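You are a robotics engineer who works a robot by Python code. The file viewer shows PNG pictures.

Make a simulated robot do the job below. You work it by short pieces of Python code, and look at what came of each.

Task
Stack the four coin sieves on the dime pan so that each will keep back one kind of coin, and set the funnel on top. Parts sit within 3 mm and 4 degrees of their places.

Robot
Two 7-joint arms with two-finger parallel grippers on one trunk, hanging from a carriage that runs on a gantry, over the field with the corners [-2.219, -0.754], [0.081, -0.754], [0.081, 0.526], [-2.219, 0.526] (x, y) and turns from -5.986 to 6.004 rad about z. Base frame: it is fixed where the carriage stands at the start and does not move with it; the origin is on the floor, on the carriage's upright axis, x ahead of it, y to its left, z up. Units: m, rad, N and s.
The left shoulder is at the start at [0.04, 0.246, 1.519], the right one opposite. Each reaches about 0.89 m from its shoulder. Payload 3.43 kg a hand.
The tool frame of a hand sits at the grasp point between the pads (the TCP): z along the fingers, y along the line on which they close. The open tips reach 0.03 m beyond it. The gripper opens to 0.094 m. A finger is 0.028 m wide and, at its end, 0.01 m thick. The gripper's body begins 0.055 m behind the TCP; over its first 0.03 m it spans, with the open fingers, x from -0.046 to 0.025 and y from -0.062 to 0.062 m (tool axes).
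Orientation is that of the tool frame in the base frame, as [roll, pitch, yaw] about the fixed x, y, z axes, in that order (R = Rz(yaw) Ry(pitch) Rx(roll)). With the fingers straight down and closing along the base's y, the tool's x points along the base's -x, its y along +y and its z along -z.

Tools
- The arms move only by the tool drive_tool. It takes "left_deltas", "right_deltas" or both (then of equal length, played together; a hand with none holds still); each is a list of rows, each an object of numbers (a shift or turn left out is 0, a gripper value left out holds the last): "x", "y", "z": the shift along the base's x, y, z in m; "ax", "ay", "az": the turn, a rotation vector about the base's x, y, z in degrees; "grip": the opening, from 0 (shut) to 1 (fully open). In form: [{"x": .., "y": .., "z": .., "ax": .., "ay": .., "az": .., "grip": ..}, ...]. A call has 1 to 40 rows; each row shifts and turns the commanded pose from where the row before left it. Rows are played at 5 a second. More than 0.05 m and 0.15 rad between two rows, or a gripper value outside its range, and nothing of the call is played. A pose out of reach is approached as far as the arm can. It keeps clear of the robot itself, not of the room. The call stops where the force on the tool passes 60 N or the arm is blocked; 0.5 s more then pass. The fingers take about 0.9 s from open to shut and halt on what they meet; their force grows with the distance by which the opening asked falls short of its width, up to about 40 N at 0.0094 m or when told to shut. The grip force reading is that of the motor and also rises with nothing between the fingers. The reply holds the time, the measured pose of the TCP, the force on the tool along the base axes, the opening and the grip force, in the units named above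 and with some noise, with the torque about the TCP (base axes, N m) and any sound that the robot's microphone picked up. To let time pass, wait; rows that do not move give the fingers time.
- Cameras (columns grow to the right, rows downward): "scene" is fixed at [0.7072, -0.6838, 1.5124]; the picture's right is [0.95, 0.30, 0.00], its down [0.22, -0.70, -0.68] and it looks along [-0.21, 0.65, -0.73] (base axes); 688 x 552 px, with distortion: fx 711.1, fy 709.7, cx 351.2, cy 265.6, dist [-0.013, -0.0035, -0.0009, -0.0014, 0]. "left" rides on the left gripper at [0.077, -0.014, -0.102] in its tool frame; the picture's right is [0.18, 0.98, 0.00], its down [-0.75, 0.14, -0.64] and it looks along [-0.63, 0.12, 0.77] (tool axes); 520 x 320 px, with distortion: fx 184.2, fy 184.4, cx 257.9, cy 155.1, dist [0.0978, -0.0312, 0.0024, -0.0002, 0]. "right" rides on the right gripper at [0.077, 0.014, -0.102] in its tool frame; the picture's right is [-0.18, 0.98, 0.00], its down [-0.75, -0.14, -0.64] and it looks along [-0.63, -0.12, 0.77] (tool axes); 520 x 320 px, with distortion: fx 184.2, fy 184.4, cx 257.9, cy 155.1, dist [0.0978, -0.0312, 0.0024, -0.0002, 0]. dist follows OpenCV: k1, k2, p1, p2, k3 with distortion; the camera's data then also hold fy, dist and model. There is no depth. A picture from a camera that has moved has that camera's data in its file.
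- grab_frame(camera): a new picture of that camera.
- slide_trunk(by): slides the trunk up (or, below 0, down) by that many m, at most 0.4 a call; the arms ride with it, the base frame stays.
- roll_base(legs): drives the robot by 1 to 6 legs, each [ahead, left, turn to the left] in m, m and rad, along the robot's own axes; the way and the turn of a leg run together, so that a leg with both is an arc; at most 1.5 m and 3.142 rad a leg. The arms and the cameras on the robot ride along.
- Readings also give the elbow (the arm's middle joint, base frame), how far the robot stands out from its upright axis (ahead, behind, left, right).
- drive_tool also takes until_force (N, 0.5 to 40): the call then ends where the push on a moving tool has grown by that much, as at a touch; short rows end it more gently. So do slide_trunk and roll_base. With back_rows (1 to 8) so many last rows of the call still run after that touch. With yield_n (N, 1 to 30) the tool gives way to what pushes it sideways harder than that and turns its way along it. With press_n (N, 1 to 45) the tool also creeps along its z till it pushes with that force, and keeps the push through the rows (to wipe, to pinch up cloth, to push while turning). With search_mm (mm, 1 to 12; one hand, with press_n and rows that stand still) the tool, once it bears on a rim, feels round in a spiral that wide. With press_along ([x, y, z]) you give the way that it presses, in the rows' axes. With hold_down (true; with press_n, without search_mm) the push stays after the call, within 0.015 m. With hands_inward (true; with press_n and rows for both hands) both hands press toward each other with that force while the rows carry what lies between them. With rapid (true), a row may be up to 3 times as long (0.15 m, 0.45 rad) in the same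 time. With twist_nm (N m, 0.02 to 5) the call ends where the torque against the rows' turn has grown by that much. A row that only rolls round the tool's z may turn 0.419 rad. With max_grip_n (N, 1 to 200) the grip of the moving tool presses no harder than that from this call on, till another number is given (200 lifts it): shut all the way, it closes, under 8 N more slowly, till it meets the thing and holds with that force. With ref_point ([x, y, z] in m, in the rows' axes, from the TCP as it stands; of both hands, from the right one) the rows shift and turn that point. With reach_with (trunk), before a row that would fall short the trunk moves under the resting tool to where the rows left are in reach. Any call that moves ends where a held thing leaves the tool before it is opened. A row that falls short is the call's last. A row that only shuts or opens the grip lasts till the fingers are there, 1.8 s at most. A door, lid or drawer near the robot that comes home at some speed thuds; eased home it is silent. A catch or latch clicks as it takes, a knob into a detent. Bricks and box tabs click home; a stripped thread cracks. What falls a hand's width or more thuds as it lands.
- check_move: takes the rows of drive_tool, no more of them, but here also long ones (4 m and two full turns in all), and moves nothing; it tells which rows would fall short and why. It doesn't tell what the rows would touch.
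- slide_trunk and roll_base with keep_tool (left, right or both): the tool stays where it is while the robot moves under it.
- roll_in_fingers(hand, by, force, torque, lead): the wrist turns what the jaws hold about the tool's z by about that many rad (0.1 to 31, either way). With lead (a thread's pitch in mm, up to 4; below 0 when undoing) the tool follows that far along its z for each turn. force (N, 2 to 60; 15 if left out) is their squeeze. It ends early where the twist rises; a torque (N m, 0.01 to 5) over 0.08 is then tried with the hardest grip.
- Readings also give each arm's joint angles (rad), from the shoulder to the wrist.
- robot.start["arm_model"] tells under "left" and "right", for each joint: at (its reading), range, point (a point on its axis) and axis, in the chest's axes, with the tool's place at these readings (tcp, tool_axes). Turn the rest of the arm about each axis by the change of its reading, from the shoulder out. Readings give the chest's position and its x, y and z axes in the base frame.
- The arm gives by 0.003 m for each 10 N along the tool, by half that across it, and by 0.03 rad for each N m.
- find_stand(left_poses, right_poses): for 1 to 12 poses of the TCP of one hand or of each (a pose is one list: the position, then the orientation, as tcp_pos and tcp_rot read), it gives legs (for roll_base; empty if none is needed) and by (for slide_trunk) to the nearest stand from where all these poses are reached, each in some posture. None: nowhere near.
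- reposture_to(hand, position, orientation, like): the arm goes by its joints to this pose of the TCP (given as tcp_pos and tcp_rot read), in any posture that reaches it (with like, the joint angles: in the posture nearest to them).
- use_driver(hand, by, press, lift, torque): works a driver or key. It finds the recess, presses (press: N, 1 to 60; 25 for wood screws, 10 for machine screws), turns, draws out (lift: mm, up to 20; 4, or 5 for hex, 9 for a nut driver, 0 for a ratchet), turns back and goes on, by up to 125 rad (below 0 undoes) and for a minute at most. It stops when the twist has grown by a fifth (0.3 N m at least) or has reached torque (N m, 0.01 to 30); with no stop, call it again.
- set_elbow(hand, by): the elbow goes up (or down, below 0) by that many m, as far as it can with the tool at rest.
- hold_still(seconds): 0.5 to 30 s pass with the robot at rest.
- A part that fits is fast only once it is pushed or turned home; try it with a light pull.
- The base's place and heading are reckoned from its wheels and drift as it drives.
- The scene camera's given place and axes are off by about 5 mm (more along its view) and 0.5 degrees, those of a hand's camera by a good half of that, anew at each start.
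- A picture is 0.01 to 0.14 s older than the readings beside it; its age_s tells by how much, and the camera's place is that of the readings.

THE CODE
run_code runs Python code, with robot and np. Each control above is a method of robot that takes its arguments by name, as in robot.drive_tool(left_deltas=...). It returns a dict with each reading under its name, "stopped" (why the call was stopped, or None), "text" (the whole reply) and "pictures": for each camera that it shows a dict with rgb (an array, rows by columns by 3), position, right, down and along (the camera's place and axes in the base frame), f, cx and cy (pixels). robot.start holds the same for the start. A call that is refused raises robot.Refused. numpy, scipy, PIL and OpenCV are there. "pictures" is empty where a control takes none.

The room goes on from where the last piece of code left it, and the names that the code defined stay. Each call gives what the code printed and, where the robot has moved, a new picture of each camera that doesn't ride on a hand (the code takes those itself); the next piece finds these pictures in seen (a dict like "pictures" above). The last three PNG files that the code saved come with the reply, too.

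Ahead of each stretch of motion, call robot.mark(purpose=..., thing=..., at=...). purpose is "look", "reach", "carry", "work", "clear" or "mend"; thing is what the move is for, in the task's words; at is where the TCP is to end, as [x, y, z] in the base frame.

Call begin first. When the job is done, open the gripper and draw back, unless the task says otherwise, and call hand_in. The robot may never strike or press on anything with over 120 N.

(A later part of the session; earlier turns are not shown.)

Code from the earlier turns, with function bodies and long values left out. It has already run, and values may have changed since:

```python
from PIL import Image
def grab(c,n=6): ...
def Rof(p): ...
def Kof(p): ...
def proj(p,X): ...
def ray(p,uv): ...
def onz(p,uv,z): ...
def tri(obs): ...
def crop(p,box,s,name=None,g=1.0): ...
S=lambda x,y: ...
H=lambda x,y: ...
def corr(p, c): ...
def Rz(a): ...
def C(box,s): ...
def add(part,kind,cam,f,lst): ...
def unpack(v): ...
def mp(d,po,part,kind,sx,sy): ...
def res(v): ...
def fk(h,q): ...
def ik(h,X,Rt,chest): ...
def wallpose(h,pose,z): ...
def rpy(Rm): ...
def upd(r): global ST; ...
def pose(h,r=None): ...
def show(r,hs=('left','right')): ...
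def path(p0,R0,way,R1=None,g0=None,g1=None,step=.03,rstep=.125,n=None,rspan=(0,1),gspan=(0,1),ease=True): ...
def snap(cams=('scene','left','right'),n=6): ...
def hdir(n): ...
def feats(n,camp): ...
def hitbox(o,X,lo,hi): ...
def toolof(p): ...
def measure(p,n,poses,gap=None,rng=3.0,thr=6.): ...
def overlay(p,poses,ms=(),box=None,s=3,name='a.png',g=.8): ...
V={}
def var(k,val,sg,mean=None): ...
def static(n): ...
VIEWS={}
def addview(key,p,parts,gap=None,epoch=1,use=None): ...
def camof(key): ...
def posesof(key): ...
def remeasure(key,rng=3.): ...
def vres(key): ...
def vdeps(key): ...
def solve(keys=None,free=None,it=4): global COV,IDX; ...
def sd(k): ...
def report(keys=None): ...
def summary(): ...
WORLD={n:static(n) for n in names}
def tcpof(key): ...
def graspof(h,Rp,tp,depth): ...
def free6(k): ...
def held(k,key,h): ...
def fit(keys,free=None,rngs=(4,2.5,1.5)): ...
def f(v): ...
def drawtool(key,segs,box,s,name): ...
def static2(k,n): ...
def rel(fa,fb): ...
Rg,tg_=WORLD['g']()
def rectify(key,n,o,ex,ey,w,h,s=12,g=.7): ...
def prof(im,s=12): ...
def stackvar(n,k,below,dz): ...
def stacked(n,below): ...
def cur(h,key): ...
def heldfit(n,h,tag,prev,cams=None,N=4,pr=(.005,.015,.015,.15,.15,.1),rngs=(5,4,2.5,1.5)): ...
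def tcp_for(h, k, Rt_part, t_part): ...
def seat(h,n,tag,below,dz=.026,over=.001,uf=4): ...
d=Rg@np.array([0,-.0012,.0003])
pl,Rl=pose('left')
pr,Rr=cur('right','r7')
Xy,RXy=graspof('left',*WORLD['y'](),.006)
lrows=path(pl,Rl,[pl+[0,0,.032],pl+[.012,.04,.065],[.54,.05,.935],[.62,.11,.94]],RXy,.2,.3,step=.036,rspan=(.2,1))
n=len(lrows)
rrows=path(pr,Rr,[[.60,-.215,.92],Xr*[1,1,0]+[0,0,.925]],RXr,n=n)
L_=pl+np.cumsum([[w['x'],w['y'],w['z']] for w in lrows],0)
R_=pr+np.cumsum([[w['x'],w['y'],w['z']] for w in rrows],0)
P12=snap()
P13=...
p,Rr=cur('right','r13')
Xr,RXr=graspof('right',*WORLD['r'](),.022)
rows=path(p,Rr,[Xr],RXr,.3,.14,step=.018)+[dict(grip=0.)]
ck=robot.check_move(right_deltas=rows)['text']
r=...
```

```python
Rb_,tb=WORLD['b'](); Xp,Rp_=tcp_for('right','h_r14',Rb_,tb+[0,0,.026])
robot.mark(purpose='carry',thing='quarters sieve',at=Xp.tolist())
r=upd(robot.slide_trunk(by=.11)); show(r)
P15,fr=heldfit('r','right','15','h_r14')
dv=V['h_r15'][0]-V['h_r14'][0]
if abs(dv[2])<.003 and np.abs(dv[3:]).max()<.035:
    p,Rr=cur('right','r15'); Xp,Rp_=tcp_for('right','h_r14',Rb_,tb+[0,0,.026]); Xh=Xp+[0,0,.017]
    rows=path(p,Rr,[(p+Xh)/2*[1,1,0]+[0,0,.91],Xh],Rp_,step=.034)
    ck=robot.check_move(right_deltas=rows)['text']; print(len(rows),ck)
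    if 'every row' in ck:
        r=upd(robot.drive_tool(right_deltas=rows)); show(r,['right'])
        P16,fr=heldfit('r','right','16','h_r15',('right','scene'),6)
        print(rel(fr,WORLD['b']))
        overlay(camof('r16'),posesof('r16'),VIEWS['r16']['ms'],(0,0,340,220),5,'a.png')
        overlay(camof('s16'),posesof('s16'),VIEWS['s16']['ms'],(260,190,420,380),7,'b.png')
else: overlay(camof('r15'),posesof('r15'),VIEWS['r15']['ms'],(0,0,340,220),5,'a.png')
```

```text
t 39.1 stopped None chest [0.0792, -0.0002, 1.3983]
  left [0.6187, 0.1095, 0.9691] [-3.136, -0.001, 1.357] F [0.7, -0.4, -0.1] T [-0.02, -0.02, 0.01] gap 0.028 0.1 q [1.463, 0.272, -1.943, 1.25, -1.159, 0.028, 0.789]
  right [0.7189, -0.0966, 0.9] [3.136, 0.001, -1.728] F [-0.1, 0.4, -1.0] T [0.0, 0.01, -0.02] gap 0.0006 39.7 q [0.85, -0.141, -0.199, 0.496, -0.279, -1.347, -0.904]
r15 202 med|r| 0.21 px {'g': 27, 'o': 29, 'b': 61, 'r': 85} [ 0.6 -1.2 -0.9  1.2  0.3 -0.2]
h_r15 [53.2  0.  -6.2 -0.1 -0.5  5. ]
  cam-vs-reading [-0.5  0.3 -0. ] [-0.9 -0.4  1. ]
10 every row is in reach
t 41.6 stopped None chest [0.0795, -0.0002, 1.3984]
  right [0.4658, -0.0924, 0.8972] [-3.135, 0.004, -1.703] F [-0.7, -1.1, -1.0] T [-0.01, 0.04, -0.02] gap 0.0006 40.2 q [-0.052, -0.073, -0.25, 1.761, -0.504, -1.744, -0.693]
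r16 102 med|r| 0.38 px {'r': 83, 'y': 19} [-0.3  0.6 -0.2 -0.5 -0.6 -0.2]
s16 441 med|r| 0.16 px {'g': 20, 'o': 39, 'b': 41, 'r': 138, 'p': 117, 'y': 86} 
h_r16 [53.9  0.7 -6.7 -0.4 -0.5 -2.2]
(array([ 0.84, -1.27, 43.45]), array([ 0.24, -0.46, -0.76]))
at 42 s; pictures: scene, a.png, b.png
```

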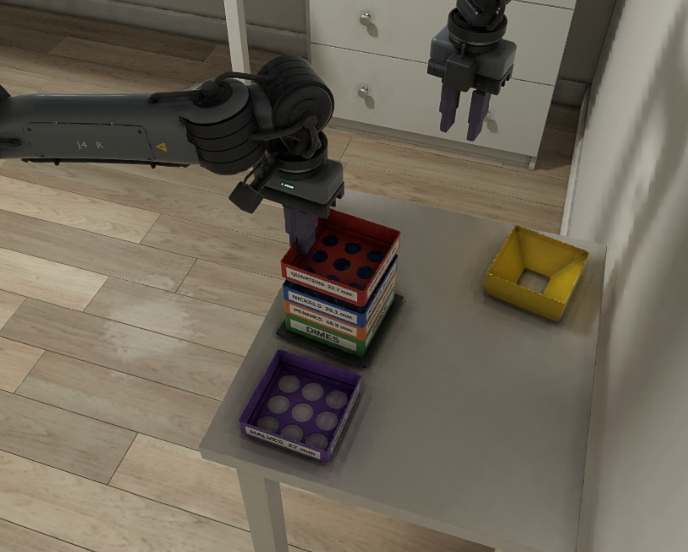

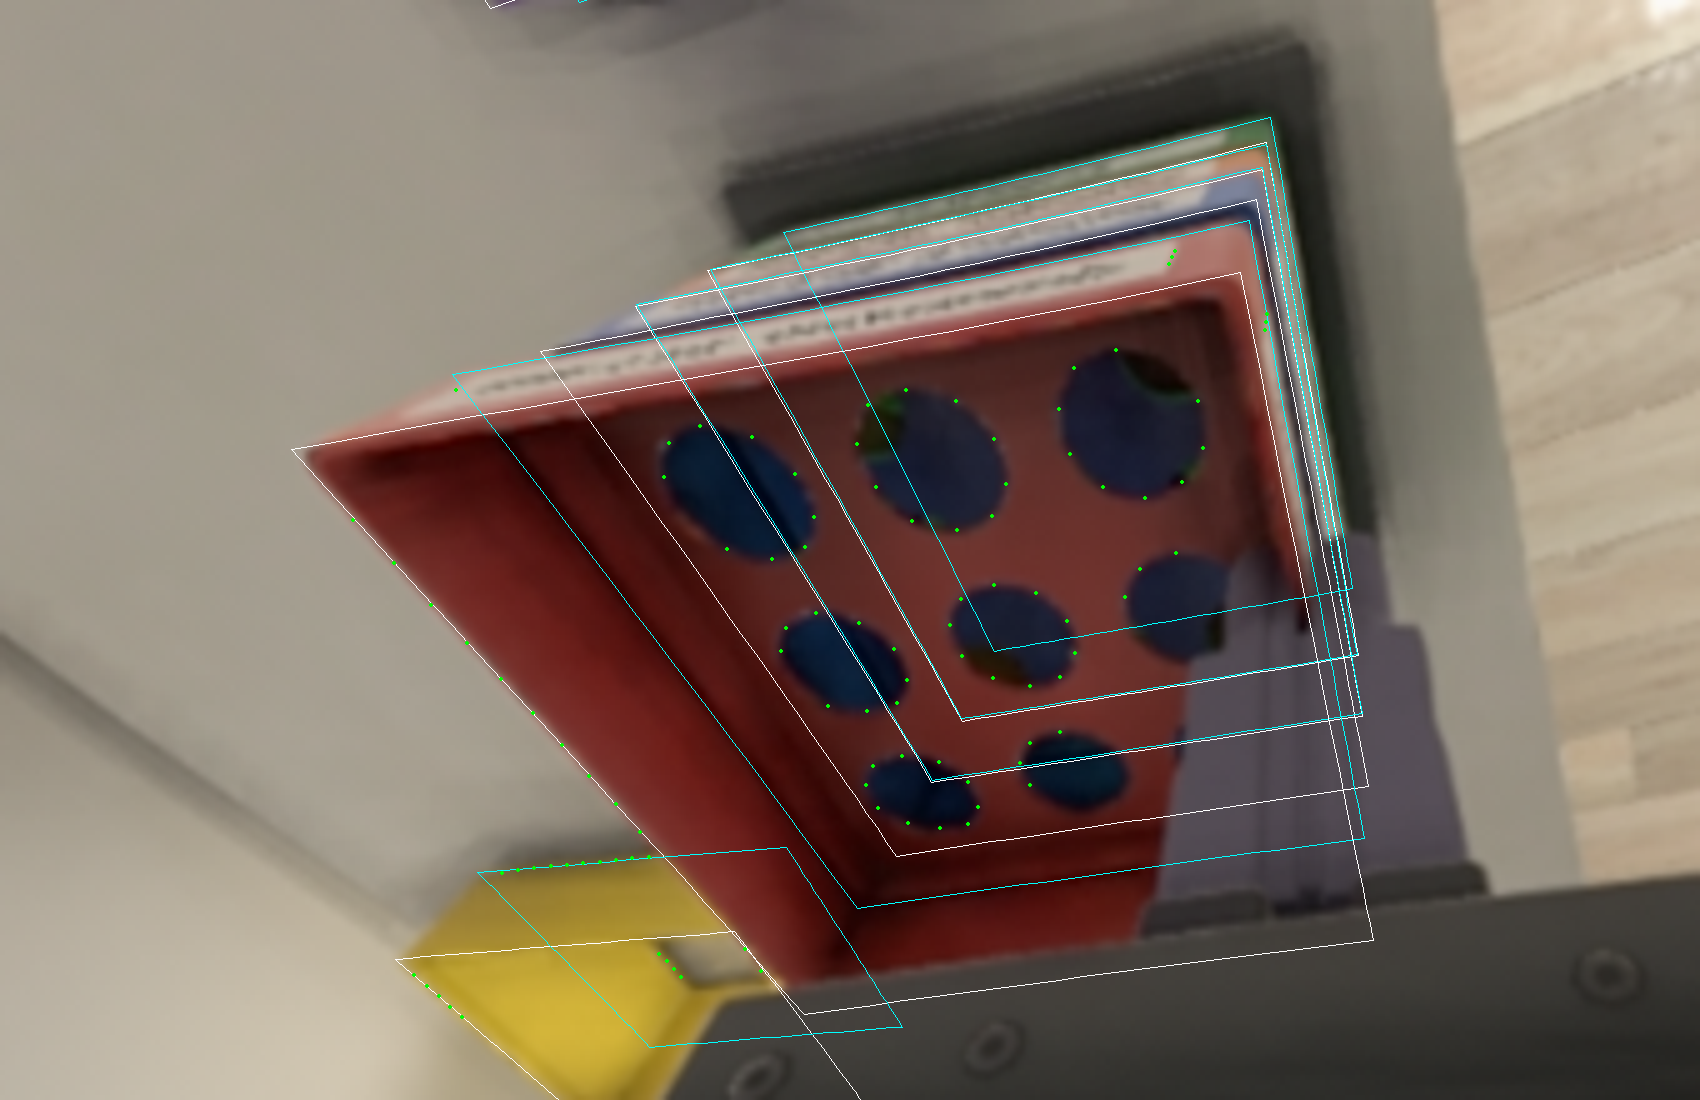

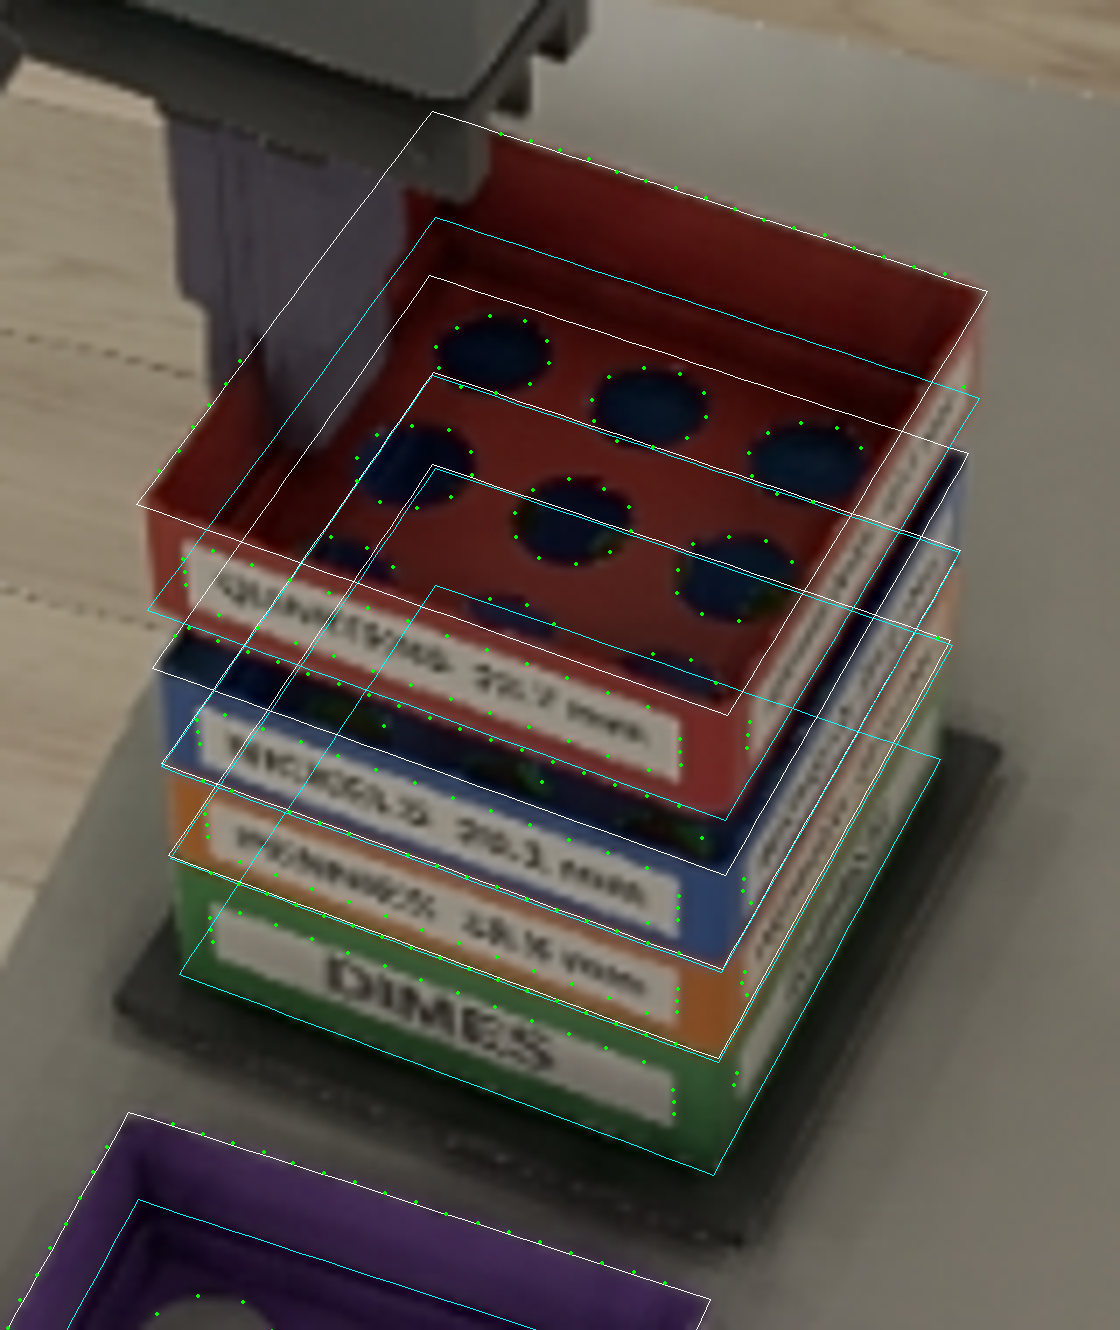

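```python
Xp=seat('right','r','16','b',dz=.0262)
P17,fr=heldfit('r','right','17','h_r16',('right','scene'),6,rngs=(3,2,1.5))
print(rel(fr,WORLD['b']),rel(fr,WORLD['g']))
overlay(camof('r17'),posesof('r17'),VIEWS['r17']['ms'],(0,0,340,220),4,'a.png')
crop(P17['scene'],(260,190,420,380),7,'b.png',.7)
```

```text
shift [ -0.7   0.7 -16.8] turn [-0.18  0.49  0.76]
t 43.3 stopped None chest [0.0794, -0.0002, 1.3984]
  right [0.465, -0.0914, 0.8793] [3.139, 0.001, -1.689] F [-0.1, -1.0, 0.6] T [0.06, -0.1, 0.0] gap 0.0006 39.7 q [-0.042, -0.054, -0.265, 1.707, -0.506, -1.7, -0.688]
r17 104 med|r| 0.51 px {'r': 87, 'y': 17} [-0.4 -0.2 -0.3 -0.4 -0.9 -0.3]
s17 418 med|r| 0.15 px {'g': 20, 'o': 37, 'b': 37, 'r': 121, 'p': 117, 'y': 86} 
h_r17 [54.   0.7 -6.8 -2.5  2.1 -1.1]
(array([ 0.28,  1.38, 25.11]), array([-0.07,  0.23,  0.1 ])) (array([ 0.44,  1.32, 77.3 ]), array([-0.06,  0.23, -0.08]))
at 43 s; pictures: scene, a.png, b.png
```

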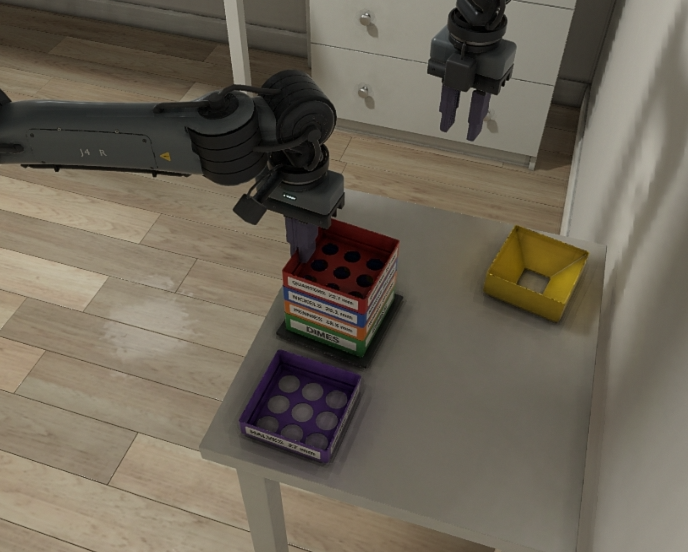

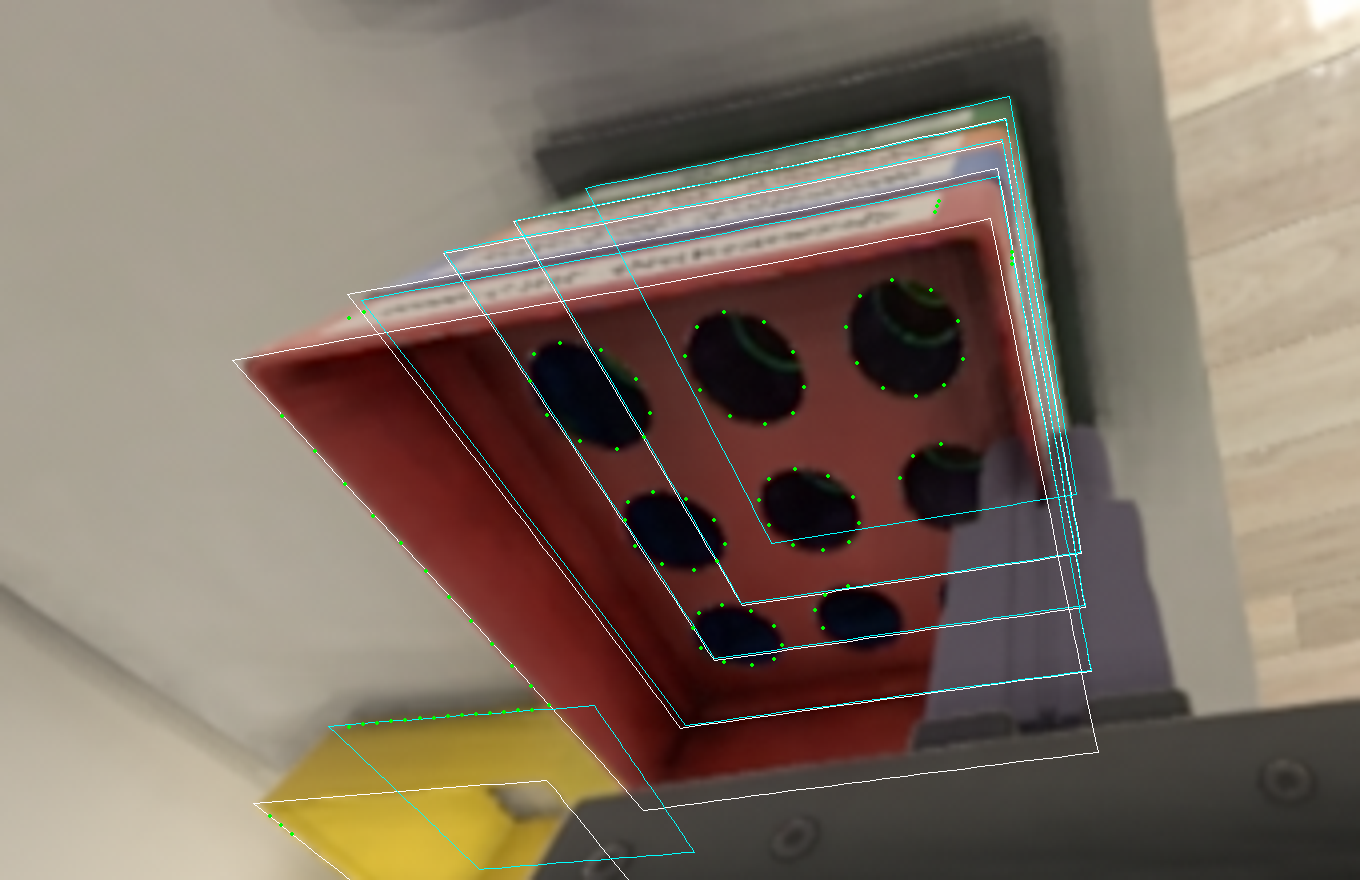

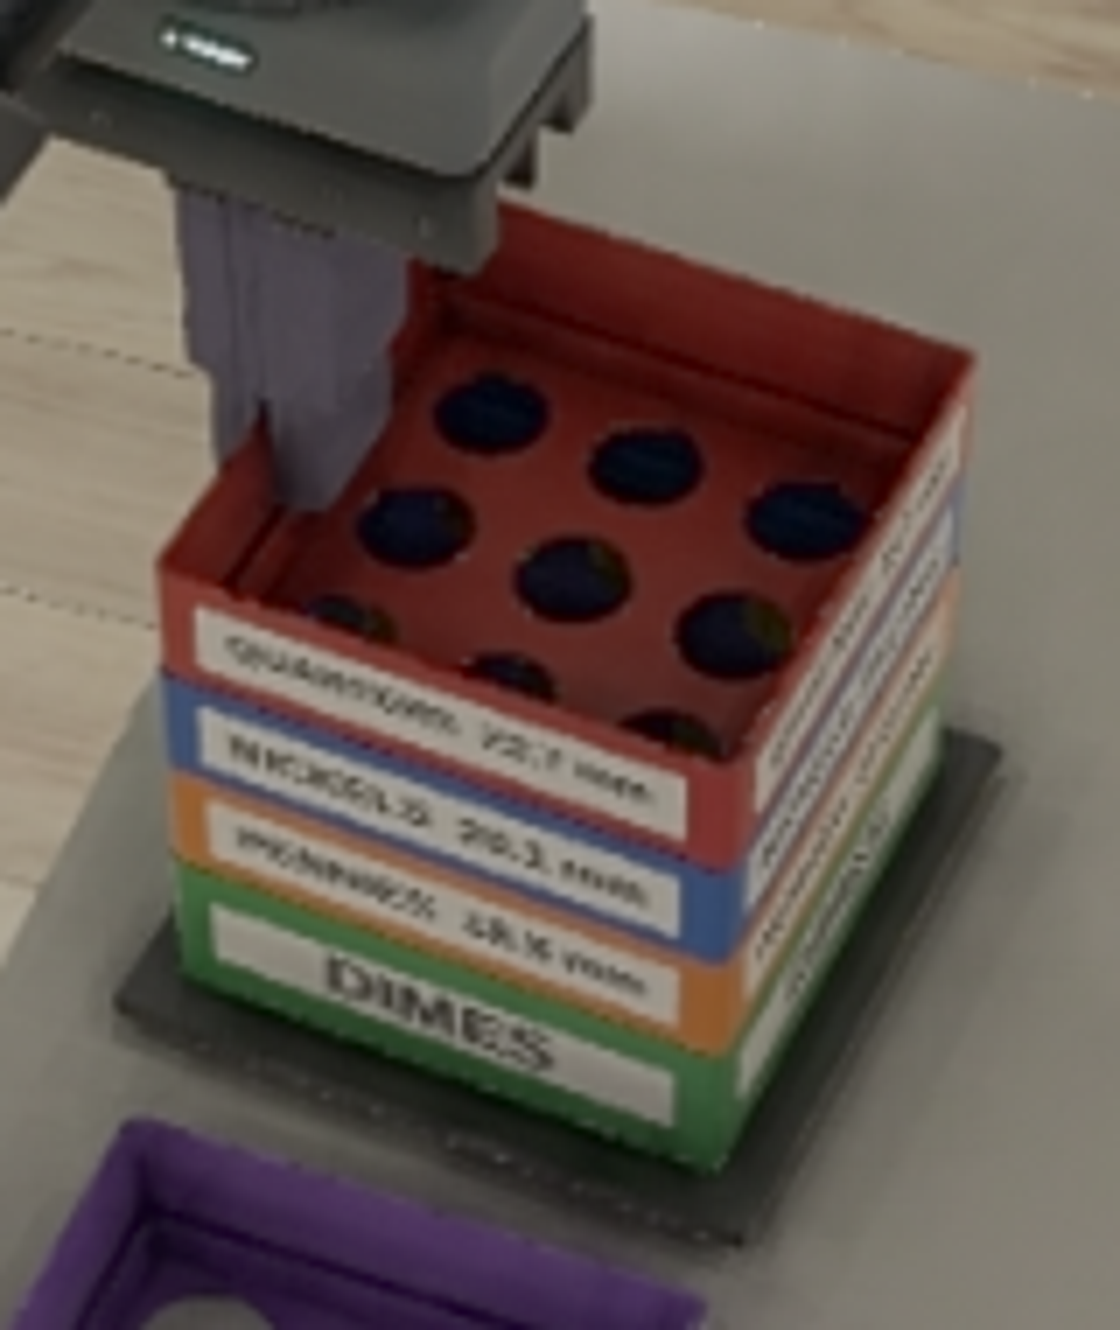

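```python
p,Rr=cur('right','r17'); Xq,RXq=graspof('right',*WORLD['p'](),.0225)
robot.mark(purpose='clear',thing='quarters sieve',at=(p+[0,0,.04]).tolist())
r=upd(robot.drive_tool(right_deltas=[dict(grip=.2)]))
robot.mark(purpose='reach',thing='halves sieve',at=Xq.tolist())
rows=path(p,Rr,[p+[0,-.001,.03],p+[0,-.035,.05],[.466,-.2,.915],[.467,-.245,.875],Xq+[0,0,.05]],RXq,.2,.3,step=.03,rspan=(.2,.9))
ck=robot.check_move(right_deltas=rows)['text']; print(len(rows),ck)
print((p+np.cumsum([[w['x'],w['y'],w['z']] for w in rows],0)).round(3))
if 'every row' in ck:
    r=upd(robot.drive_tool(right_deltas=rows)); show(r,['right'])
    stacked('r','b'); P18=snap(('right','scene'))
    addview('r18',P18['right'],WORLD,r['right_finger_gap']); addview('s18',P18['scene'],WORLD,use=['g','o','b','r'])
    fit(['r18','s18'],['n_r18','k_r']); report(['r18','s18']); print(V['k_r'][0]*1000)
    overlay(camof('r18'),posesof('r18'),VIEWS['r18']['ms'],(0,0,520,240),3,'a.png')
```

```text
cam-vs-reading [ 1.1 -0.1 -0.9] [ 0.3 -0.6 -1.1]
11 every row is in reach
[[ 0.466 -0.092  0.894]
 [ 0.466 -0.093  0.909]
 [ 0.466 -0.109  0.924]
 [ 0.466 -0.135  0.928]
 [ 0.466 -0.162  0.925]
 [ 0.466 -0.19   0.918]
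 [ 0.466 -0.214  0.908]
 [ 0.467 -0.235  0.891]
 [ 0.467 -0.246  0.873]
 [ 0.467 -0.251  0.856]
 [ 0.467 -0.253  0.842]]
t 47.4 stopped None chest [0.0794, -0.0002, 1.3984]
  right [0.4653, -0.2542, 0.8423] [-3.139, -0.001, -1.62] F [-0.7, -0.3, 0.0] T [0.03, -0.02, 0.03] gap 0.0305 0.1 q [-0.106, -0.023, 0.15, 1.696, -0.574, -1.587, -1.1]
r18 102 med|r| 0.09 px {'g': 15, 'p': 87} [-0.7  0.8 -0.2 -0.4 -0.5 -0.6]
s18 226 med|r| 0.22 px {'g': 16, 'o': 32, 'b': 28, 'r': 150} 
[ 0.68607389  0.56274183 26.0575515   1.99177264]
at 47 s; pictures: scene, a.png
```

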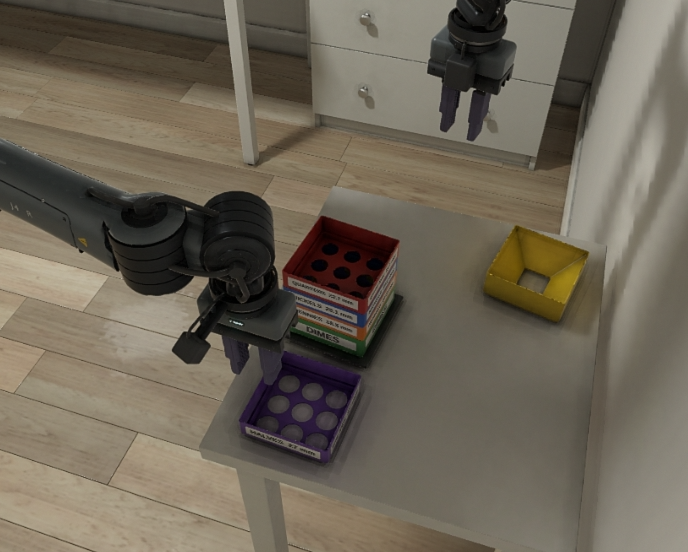

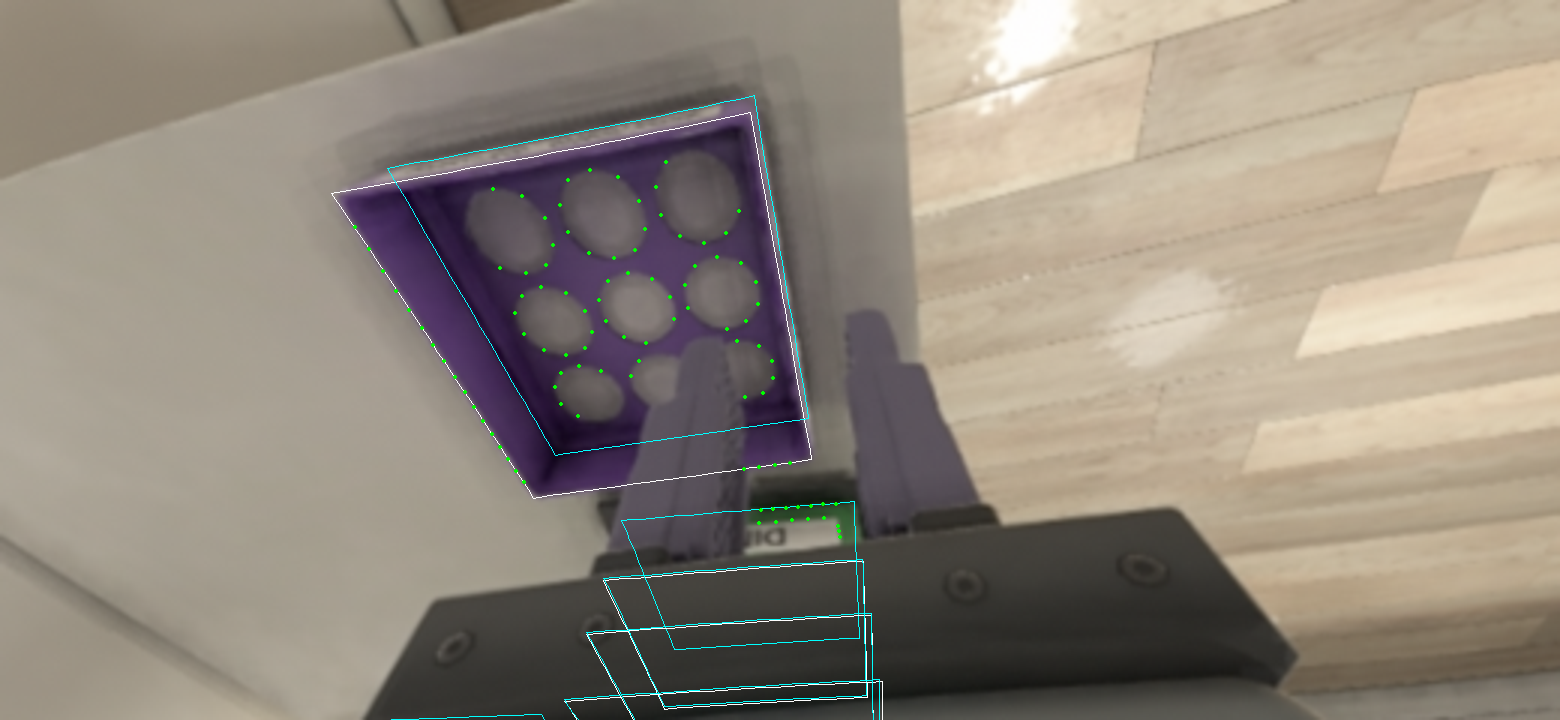

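```python
p,Rr=cur('right','r18'); Xq,RXq=graspof('right',*WORLD['p'](),.022)
r=upd(robot.drive_tool(right_deltas=path(p,Rr,[Xq],RXq,.3,.14,step=.018)+[dict(grip=0.)],max_grip_n=15)); show(r,['right'])
P19,fp=heldfit('p','right','19','h_r0',pr=(.0004,.003,.003,.02,.02,.02),rngs=(3,2,1.5))
crop(P19['right'],(20,20,340,220),4,'c.png')
if r['stopped'] is None and abs(V['h_p19'][0][2]+.008)<.003 and r['right_finger_gap']<.0011:
    Rb_,tb=WORLD['r'](); Rg,tg_=WORLD['g']()
    Xp,Rp_=tcp_for('right','h_p19',Rg,np.r_[(tb[:2]+tg_[:2])/2,tb[2]+.026]); Xh=Xp+[0,0,.017]
    robot.mark(purpose='carry',thing='halves sieve',at=Xp.tolist())
    p,Rr=cur('right','r19')
    rows=path(p,Rr,[p+[0,0,.07],p*[1,1,0]+[0,.012,.915],p*[1,1,0]+[0,.05,.938],[Xh[0],Xh[1]-.04,.936],Xh],Rp_,step=.028,rspan=(.35,1))
    ck=robot.check_move(right_deltas=rows)['text']; print(len(rows),ck); print((p+np.cumsum([[w['x'],w['y'],w['z']] for w in rows],0)).round(3))
    if 'every row' in ck:
        r=upd(robot.drive_tool(right_deltas=rows)); show(r,['right'])
        P20,fp=heldfit('p','right','20','h_p19',('right','scene'),6)
        print(rel(fp,WORLD['r']),rel(fp,WORLD['g']))
        overlay(camof('r20'),posesof('r20'),VIEWS['r20']['ms'],(0,0,340,220),5,'a.png')
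        overlay(camof('s20'),posesof('s20'),VIEWS['s20']['ms'],(260,170,420,380),7,'b.png')
```

```text
cam-vs-reading [ 1.1  0.8 -0.4] [-1.1 -1.4  0.9]
t 49.7 stopped None chest [0.0794, -0.0002, 1.3984]
  right [0.4688, -0.2524, 0.792] [3.142, -0.005, -1.627] F [-0.7, -0.6, 0.7] T [-0.02, 0.0, 0.03] gap 0.0008 39.8 q [-0.08, 0.07, 0.044, 1.525, -0.517, -1.431, -1.04]
r19 80 med|r| 0.14 px {'p': 80} [ 0.  0.  0. -0. -0. -0.]
h_p19 [53.9 -0.9 -7.3  7.9  3.2  2.7]
  cam-vs-reading [-0.4  0.2 -1.4] [-0.8  0.5 -1.3]
14 every row is in reach
[[ 0.468 -0.252  0.803]
 [ 0.468 -0.252  0.818]
 [ 0.468 -0.252  0.837]
 [ 0.468 -0.252  0.858]
 [ 0.468 -0.25   0.883]
 [ 0.468 -0.244  0.908]
 [ 0.468 -0.23   0.926]
 [ 0.468 -0.204  0.938]
 [ 0.468 -0.18   0.938]
 [ 0.467 -0.156  0.937]
 [ 0.466 -0.134  0.936]
 [ 0.466 -0.116  0.933]
 [ 0.466 -0.102  0.928]
 [ 0.466 -0.091  0.923]]
t 53.0 stopped None chest [0.0794, -0.0002, 1.3984]
  right [0.4668, -0.0895, 0.925] [3.138, -0.008, -1.689] F [0.2, 0.2, -0.8] T [-0.02, 0.03, -0.02] gap 0.0008 39.3 q [-0.044, -0.124, -0.227, 1.813, -0.539, -1.841, -0.707]
r20 88 med|r| 0.37 px {'p': 65, 'y': 23} [-1.1  0.7 -0.1 -0.5 -1.1 -0.3]
s20 374 med|r| 0.21 px {'g': 21, 'o': 39, 'b': 34, 'r': 60, 'p': 134, 'y': 86} 
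h_p20 [54.1 -0.7 -7.6  6.   3.8  1.6]
(array([-0.02,  1.67, 43.66]), array([-0.09,  0.29,  0.18])) (array([  0.83,   2.17, 121.9 ]), array([-0.09,  0.29,  0.11]))
at 53 s; pictures: scene, c.png, a.png, b.png
```

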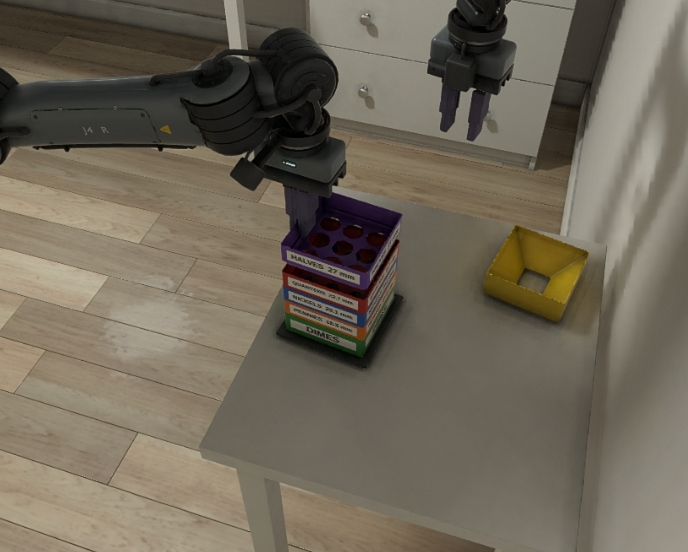

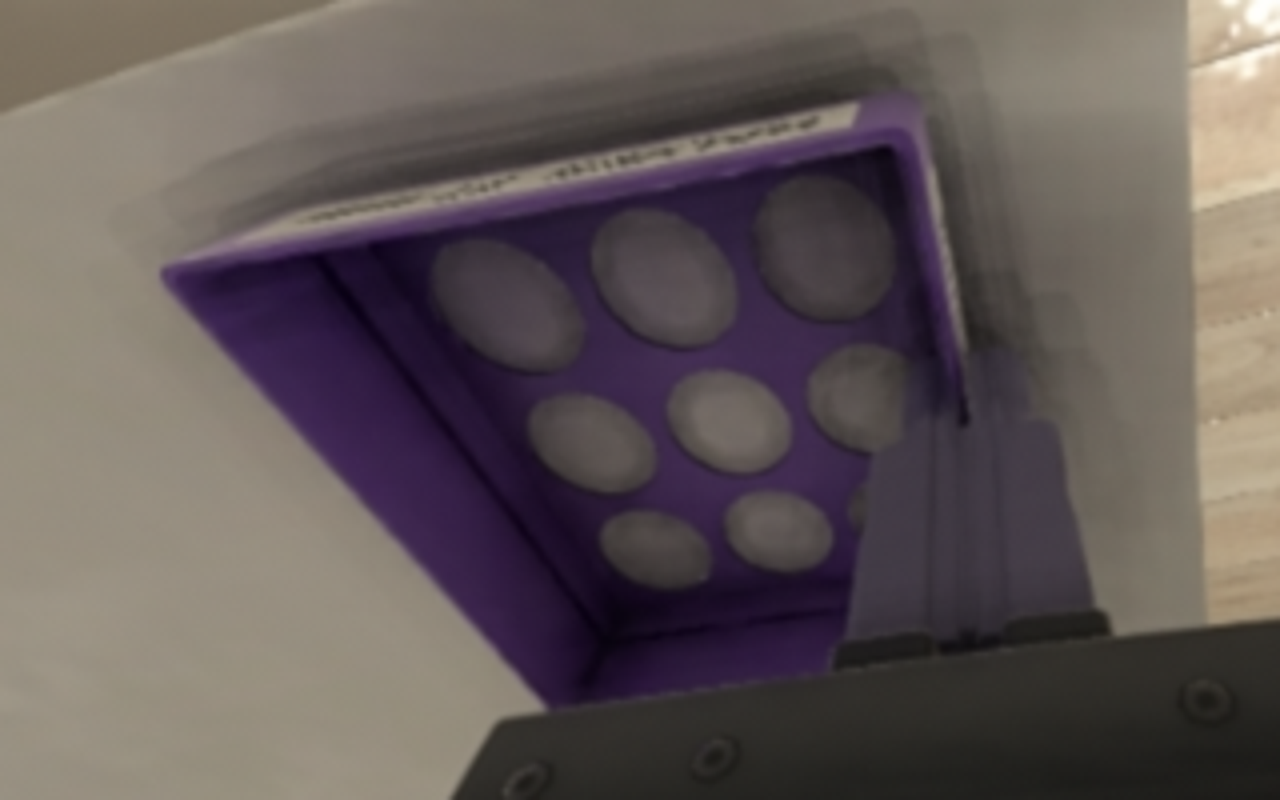

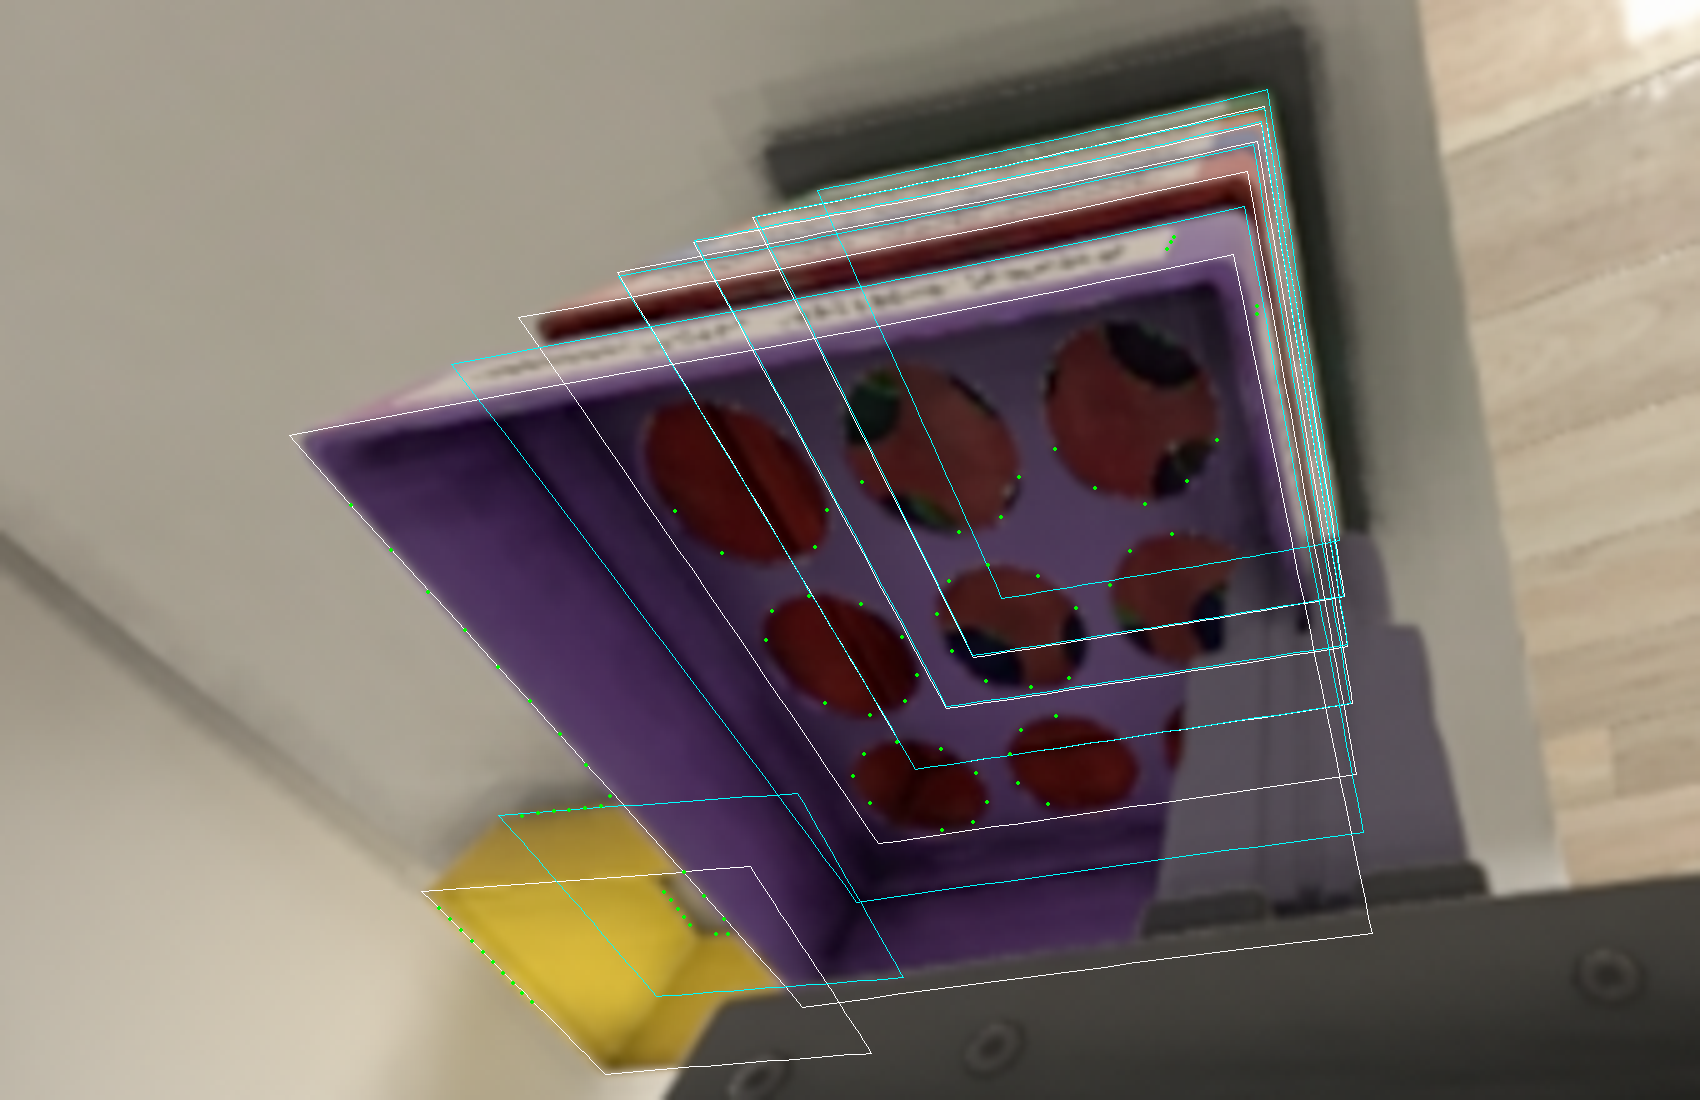

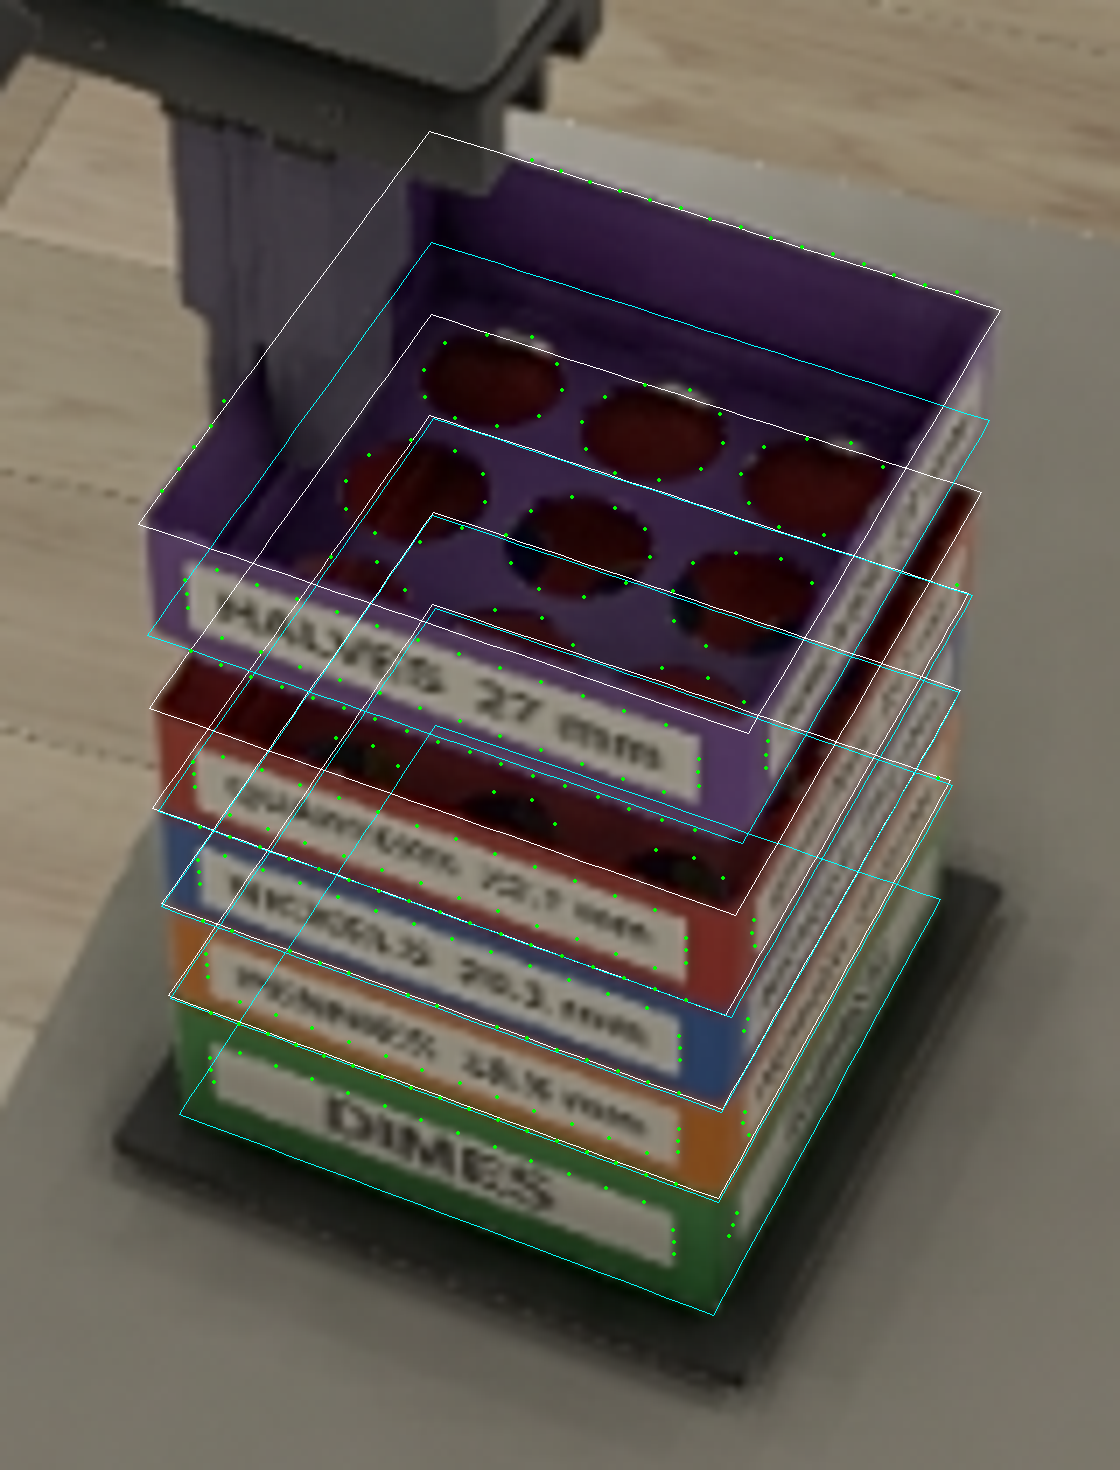

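```python
def aim(below):
    def f():
        Rb_,tb=WORLD[below](); Rg,tg_=WORLD['g'](); return Rg,np.r_[(tb[:2]+tg_[:2])/2,tb[2]]+[0,-.0003,0]
    return f
WORLD['aim']=aim('r'); Xp=seat('right','p','20','aim',dz=.0262); WORLD.pop('aim')
P21,fp=heldfit('p','right','21','h_p20',('right','scene'),6,rngs=(3,2,1.5))
print(rel(fp,WORLD['r']),rel(fp,WORLD['g']))
crop(P21['right'],(30,10,340,130),5,'a.png')
crop(P21['scene'],(260,170,420,380),7,'b.png',.7)
# funnel rim band
ims=[]
for key,o,ex in [('l13',(.0535,-.03,.003),(0,1,0)),('l12',(.0535,-.03,.003),(0,1,0)),('l13',(-.025,-.0535,.003),(1,0,0)),('s0',(-.025,.0535,.003),(1,0,0))]:
    im=rectify(key,'y',o,ex,(0,0,-1),35,24,s=12); ims.append(im); print(key,im.mean((1,2))[::12].round(0))
Image.fromarray(np.hstack(ims).astype(np.uint8)).save('c.png')
```

```text
shift [ -0.7  -2.1 -17.7] turn [ 0.05 -0.3  -0.11]
t 54.9 stopped None chest [0.0793, -0.0, 1.3984]
  right [0.4668, -0.0936, 0.9058] [-3.135, -0.006, -1.695] F [0.5, 1.0, -0.4] T [0.0, 0.04, 0.14] gap 0.0008 40.0 q [-0.049, -0.091, -0.236, 1.778, -0.539, -1.775, -0.688]
r21 92 med|r| 0.24 px {'p': 66, 'y': 26} [-0.7  0.1  0.7  0.8 -0.1  0.7]
s21 309 med|r| 0.21 px {'g': 21, 'o': 38, 'b': 24, 'r': 38, 'p': 102, 'y': 86} 
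h_p21 [54.2 -0.7 -7.8  3.5  0.5  1.5]
(array([ 0.1 , -2.14, 25.42]), array([-0.03, -0.3 , -0.07])) (array([  0.95,  -1.64, 103.67]), array([-0.03, -0.3 , -0.14]))
l13 [165. 166. 165. 159. 151. 146. 144. 150. 162. 171. 175. 178. 178. 179. 179. 179. 179. 180. 180. 180. 181. 181. 181. 182.]
l12 [159. 161. 161. 158. 153. 151. 153. 159. 168. 175. 180. 182. 184. 185. 185. 185. 185. 185. 185. 184. 184. 183. 182. 182.]
l13 [117. 130. 135. 130. 122. 118. 120. 125. 129. 130. 131. 133. 135. 138. 140. 141. 141. 141. 141. 141. 141. 141. 141. 141.]
s0 [94. 90. 82. 73. 66. 64. 64. 64. 63. 63. 63. 65. 67. 70. 72. 72. 72. 72. 72. 72. 72. 72. 72. 72.]
at 55 s; pictures: scene, a.png, b.png, c.png
```

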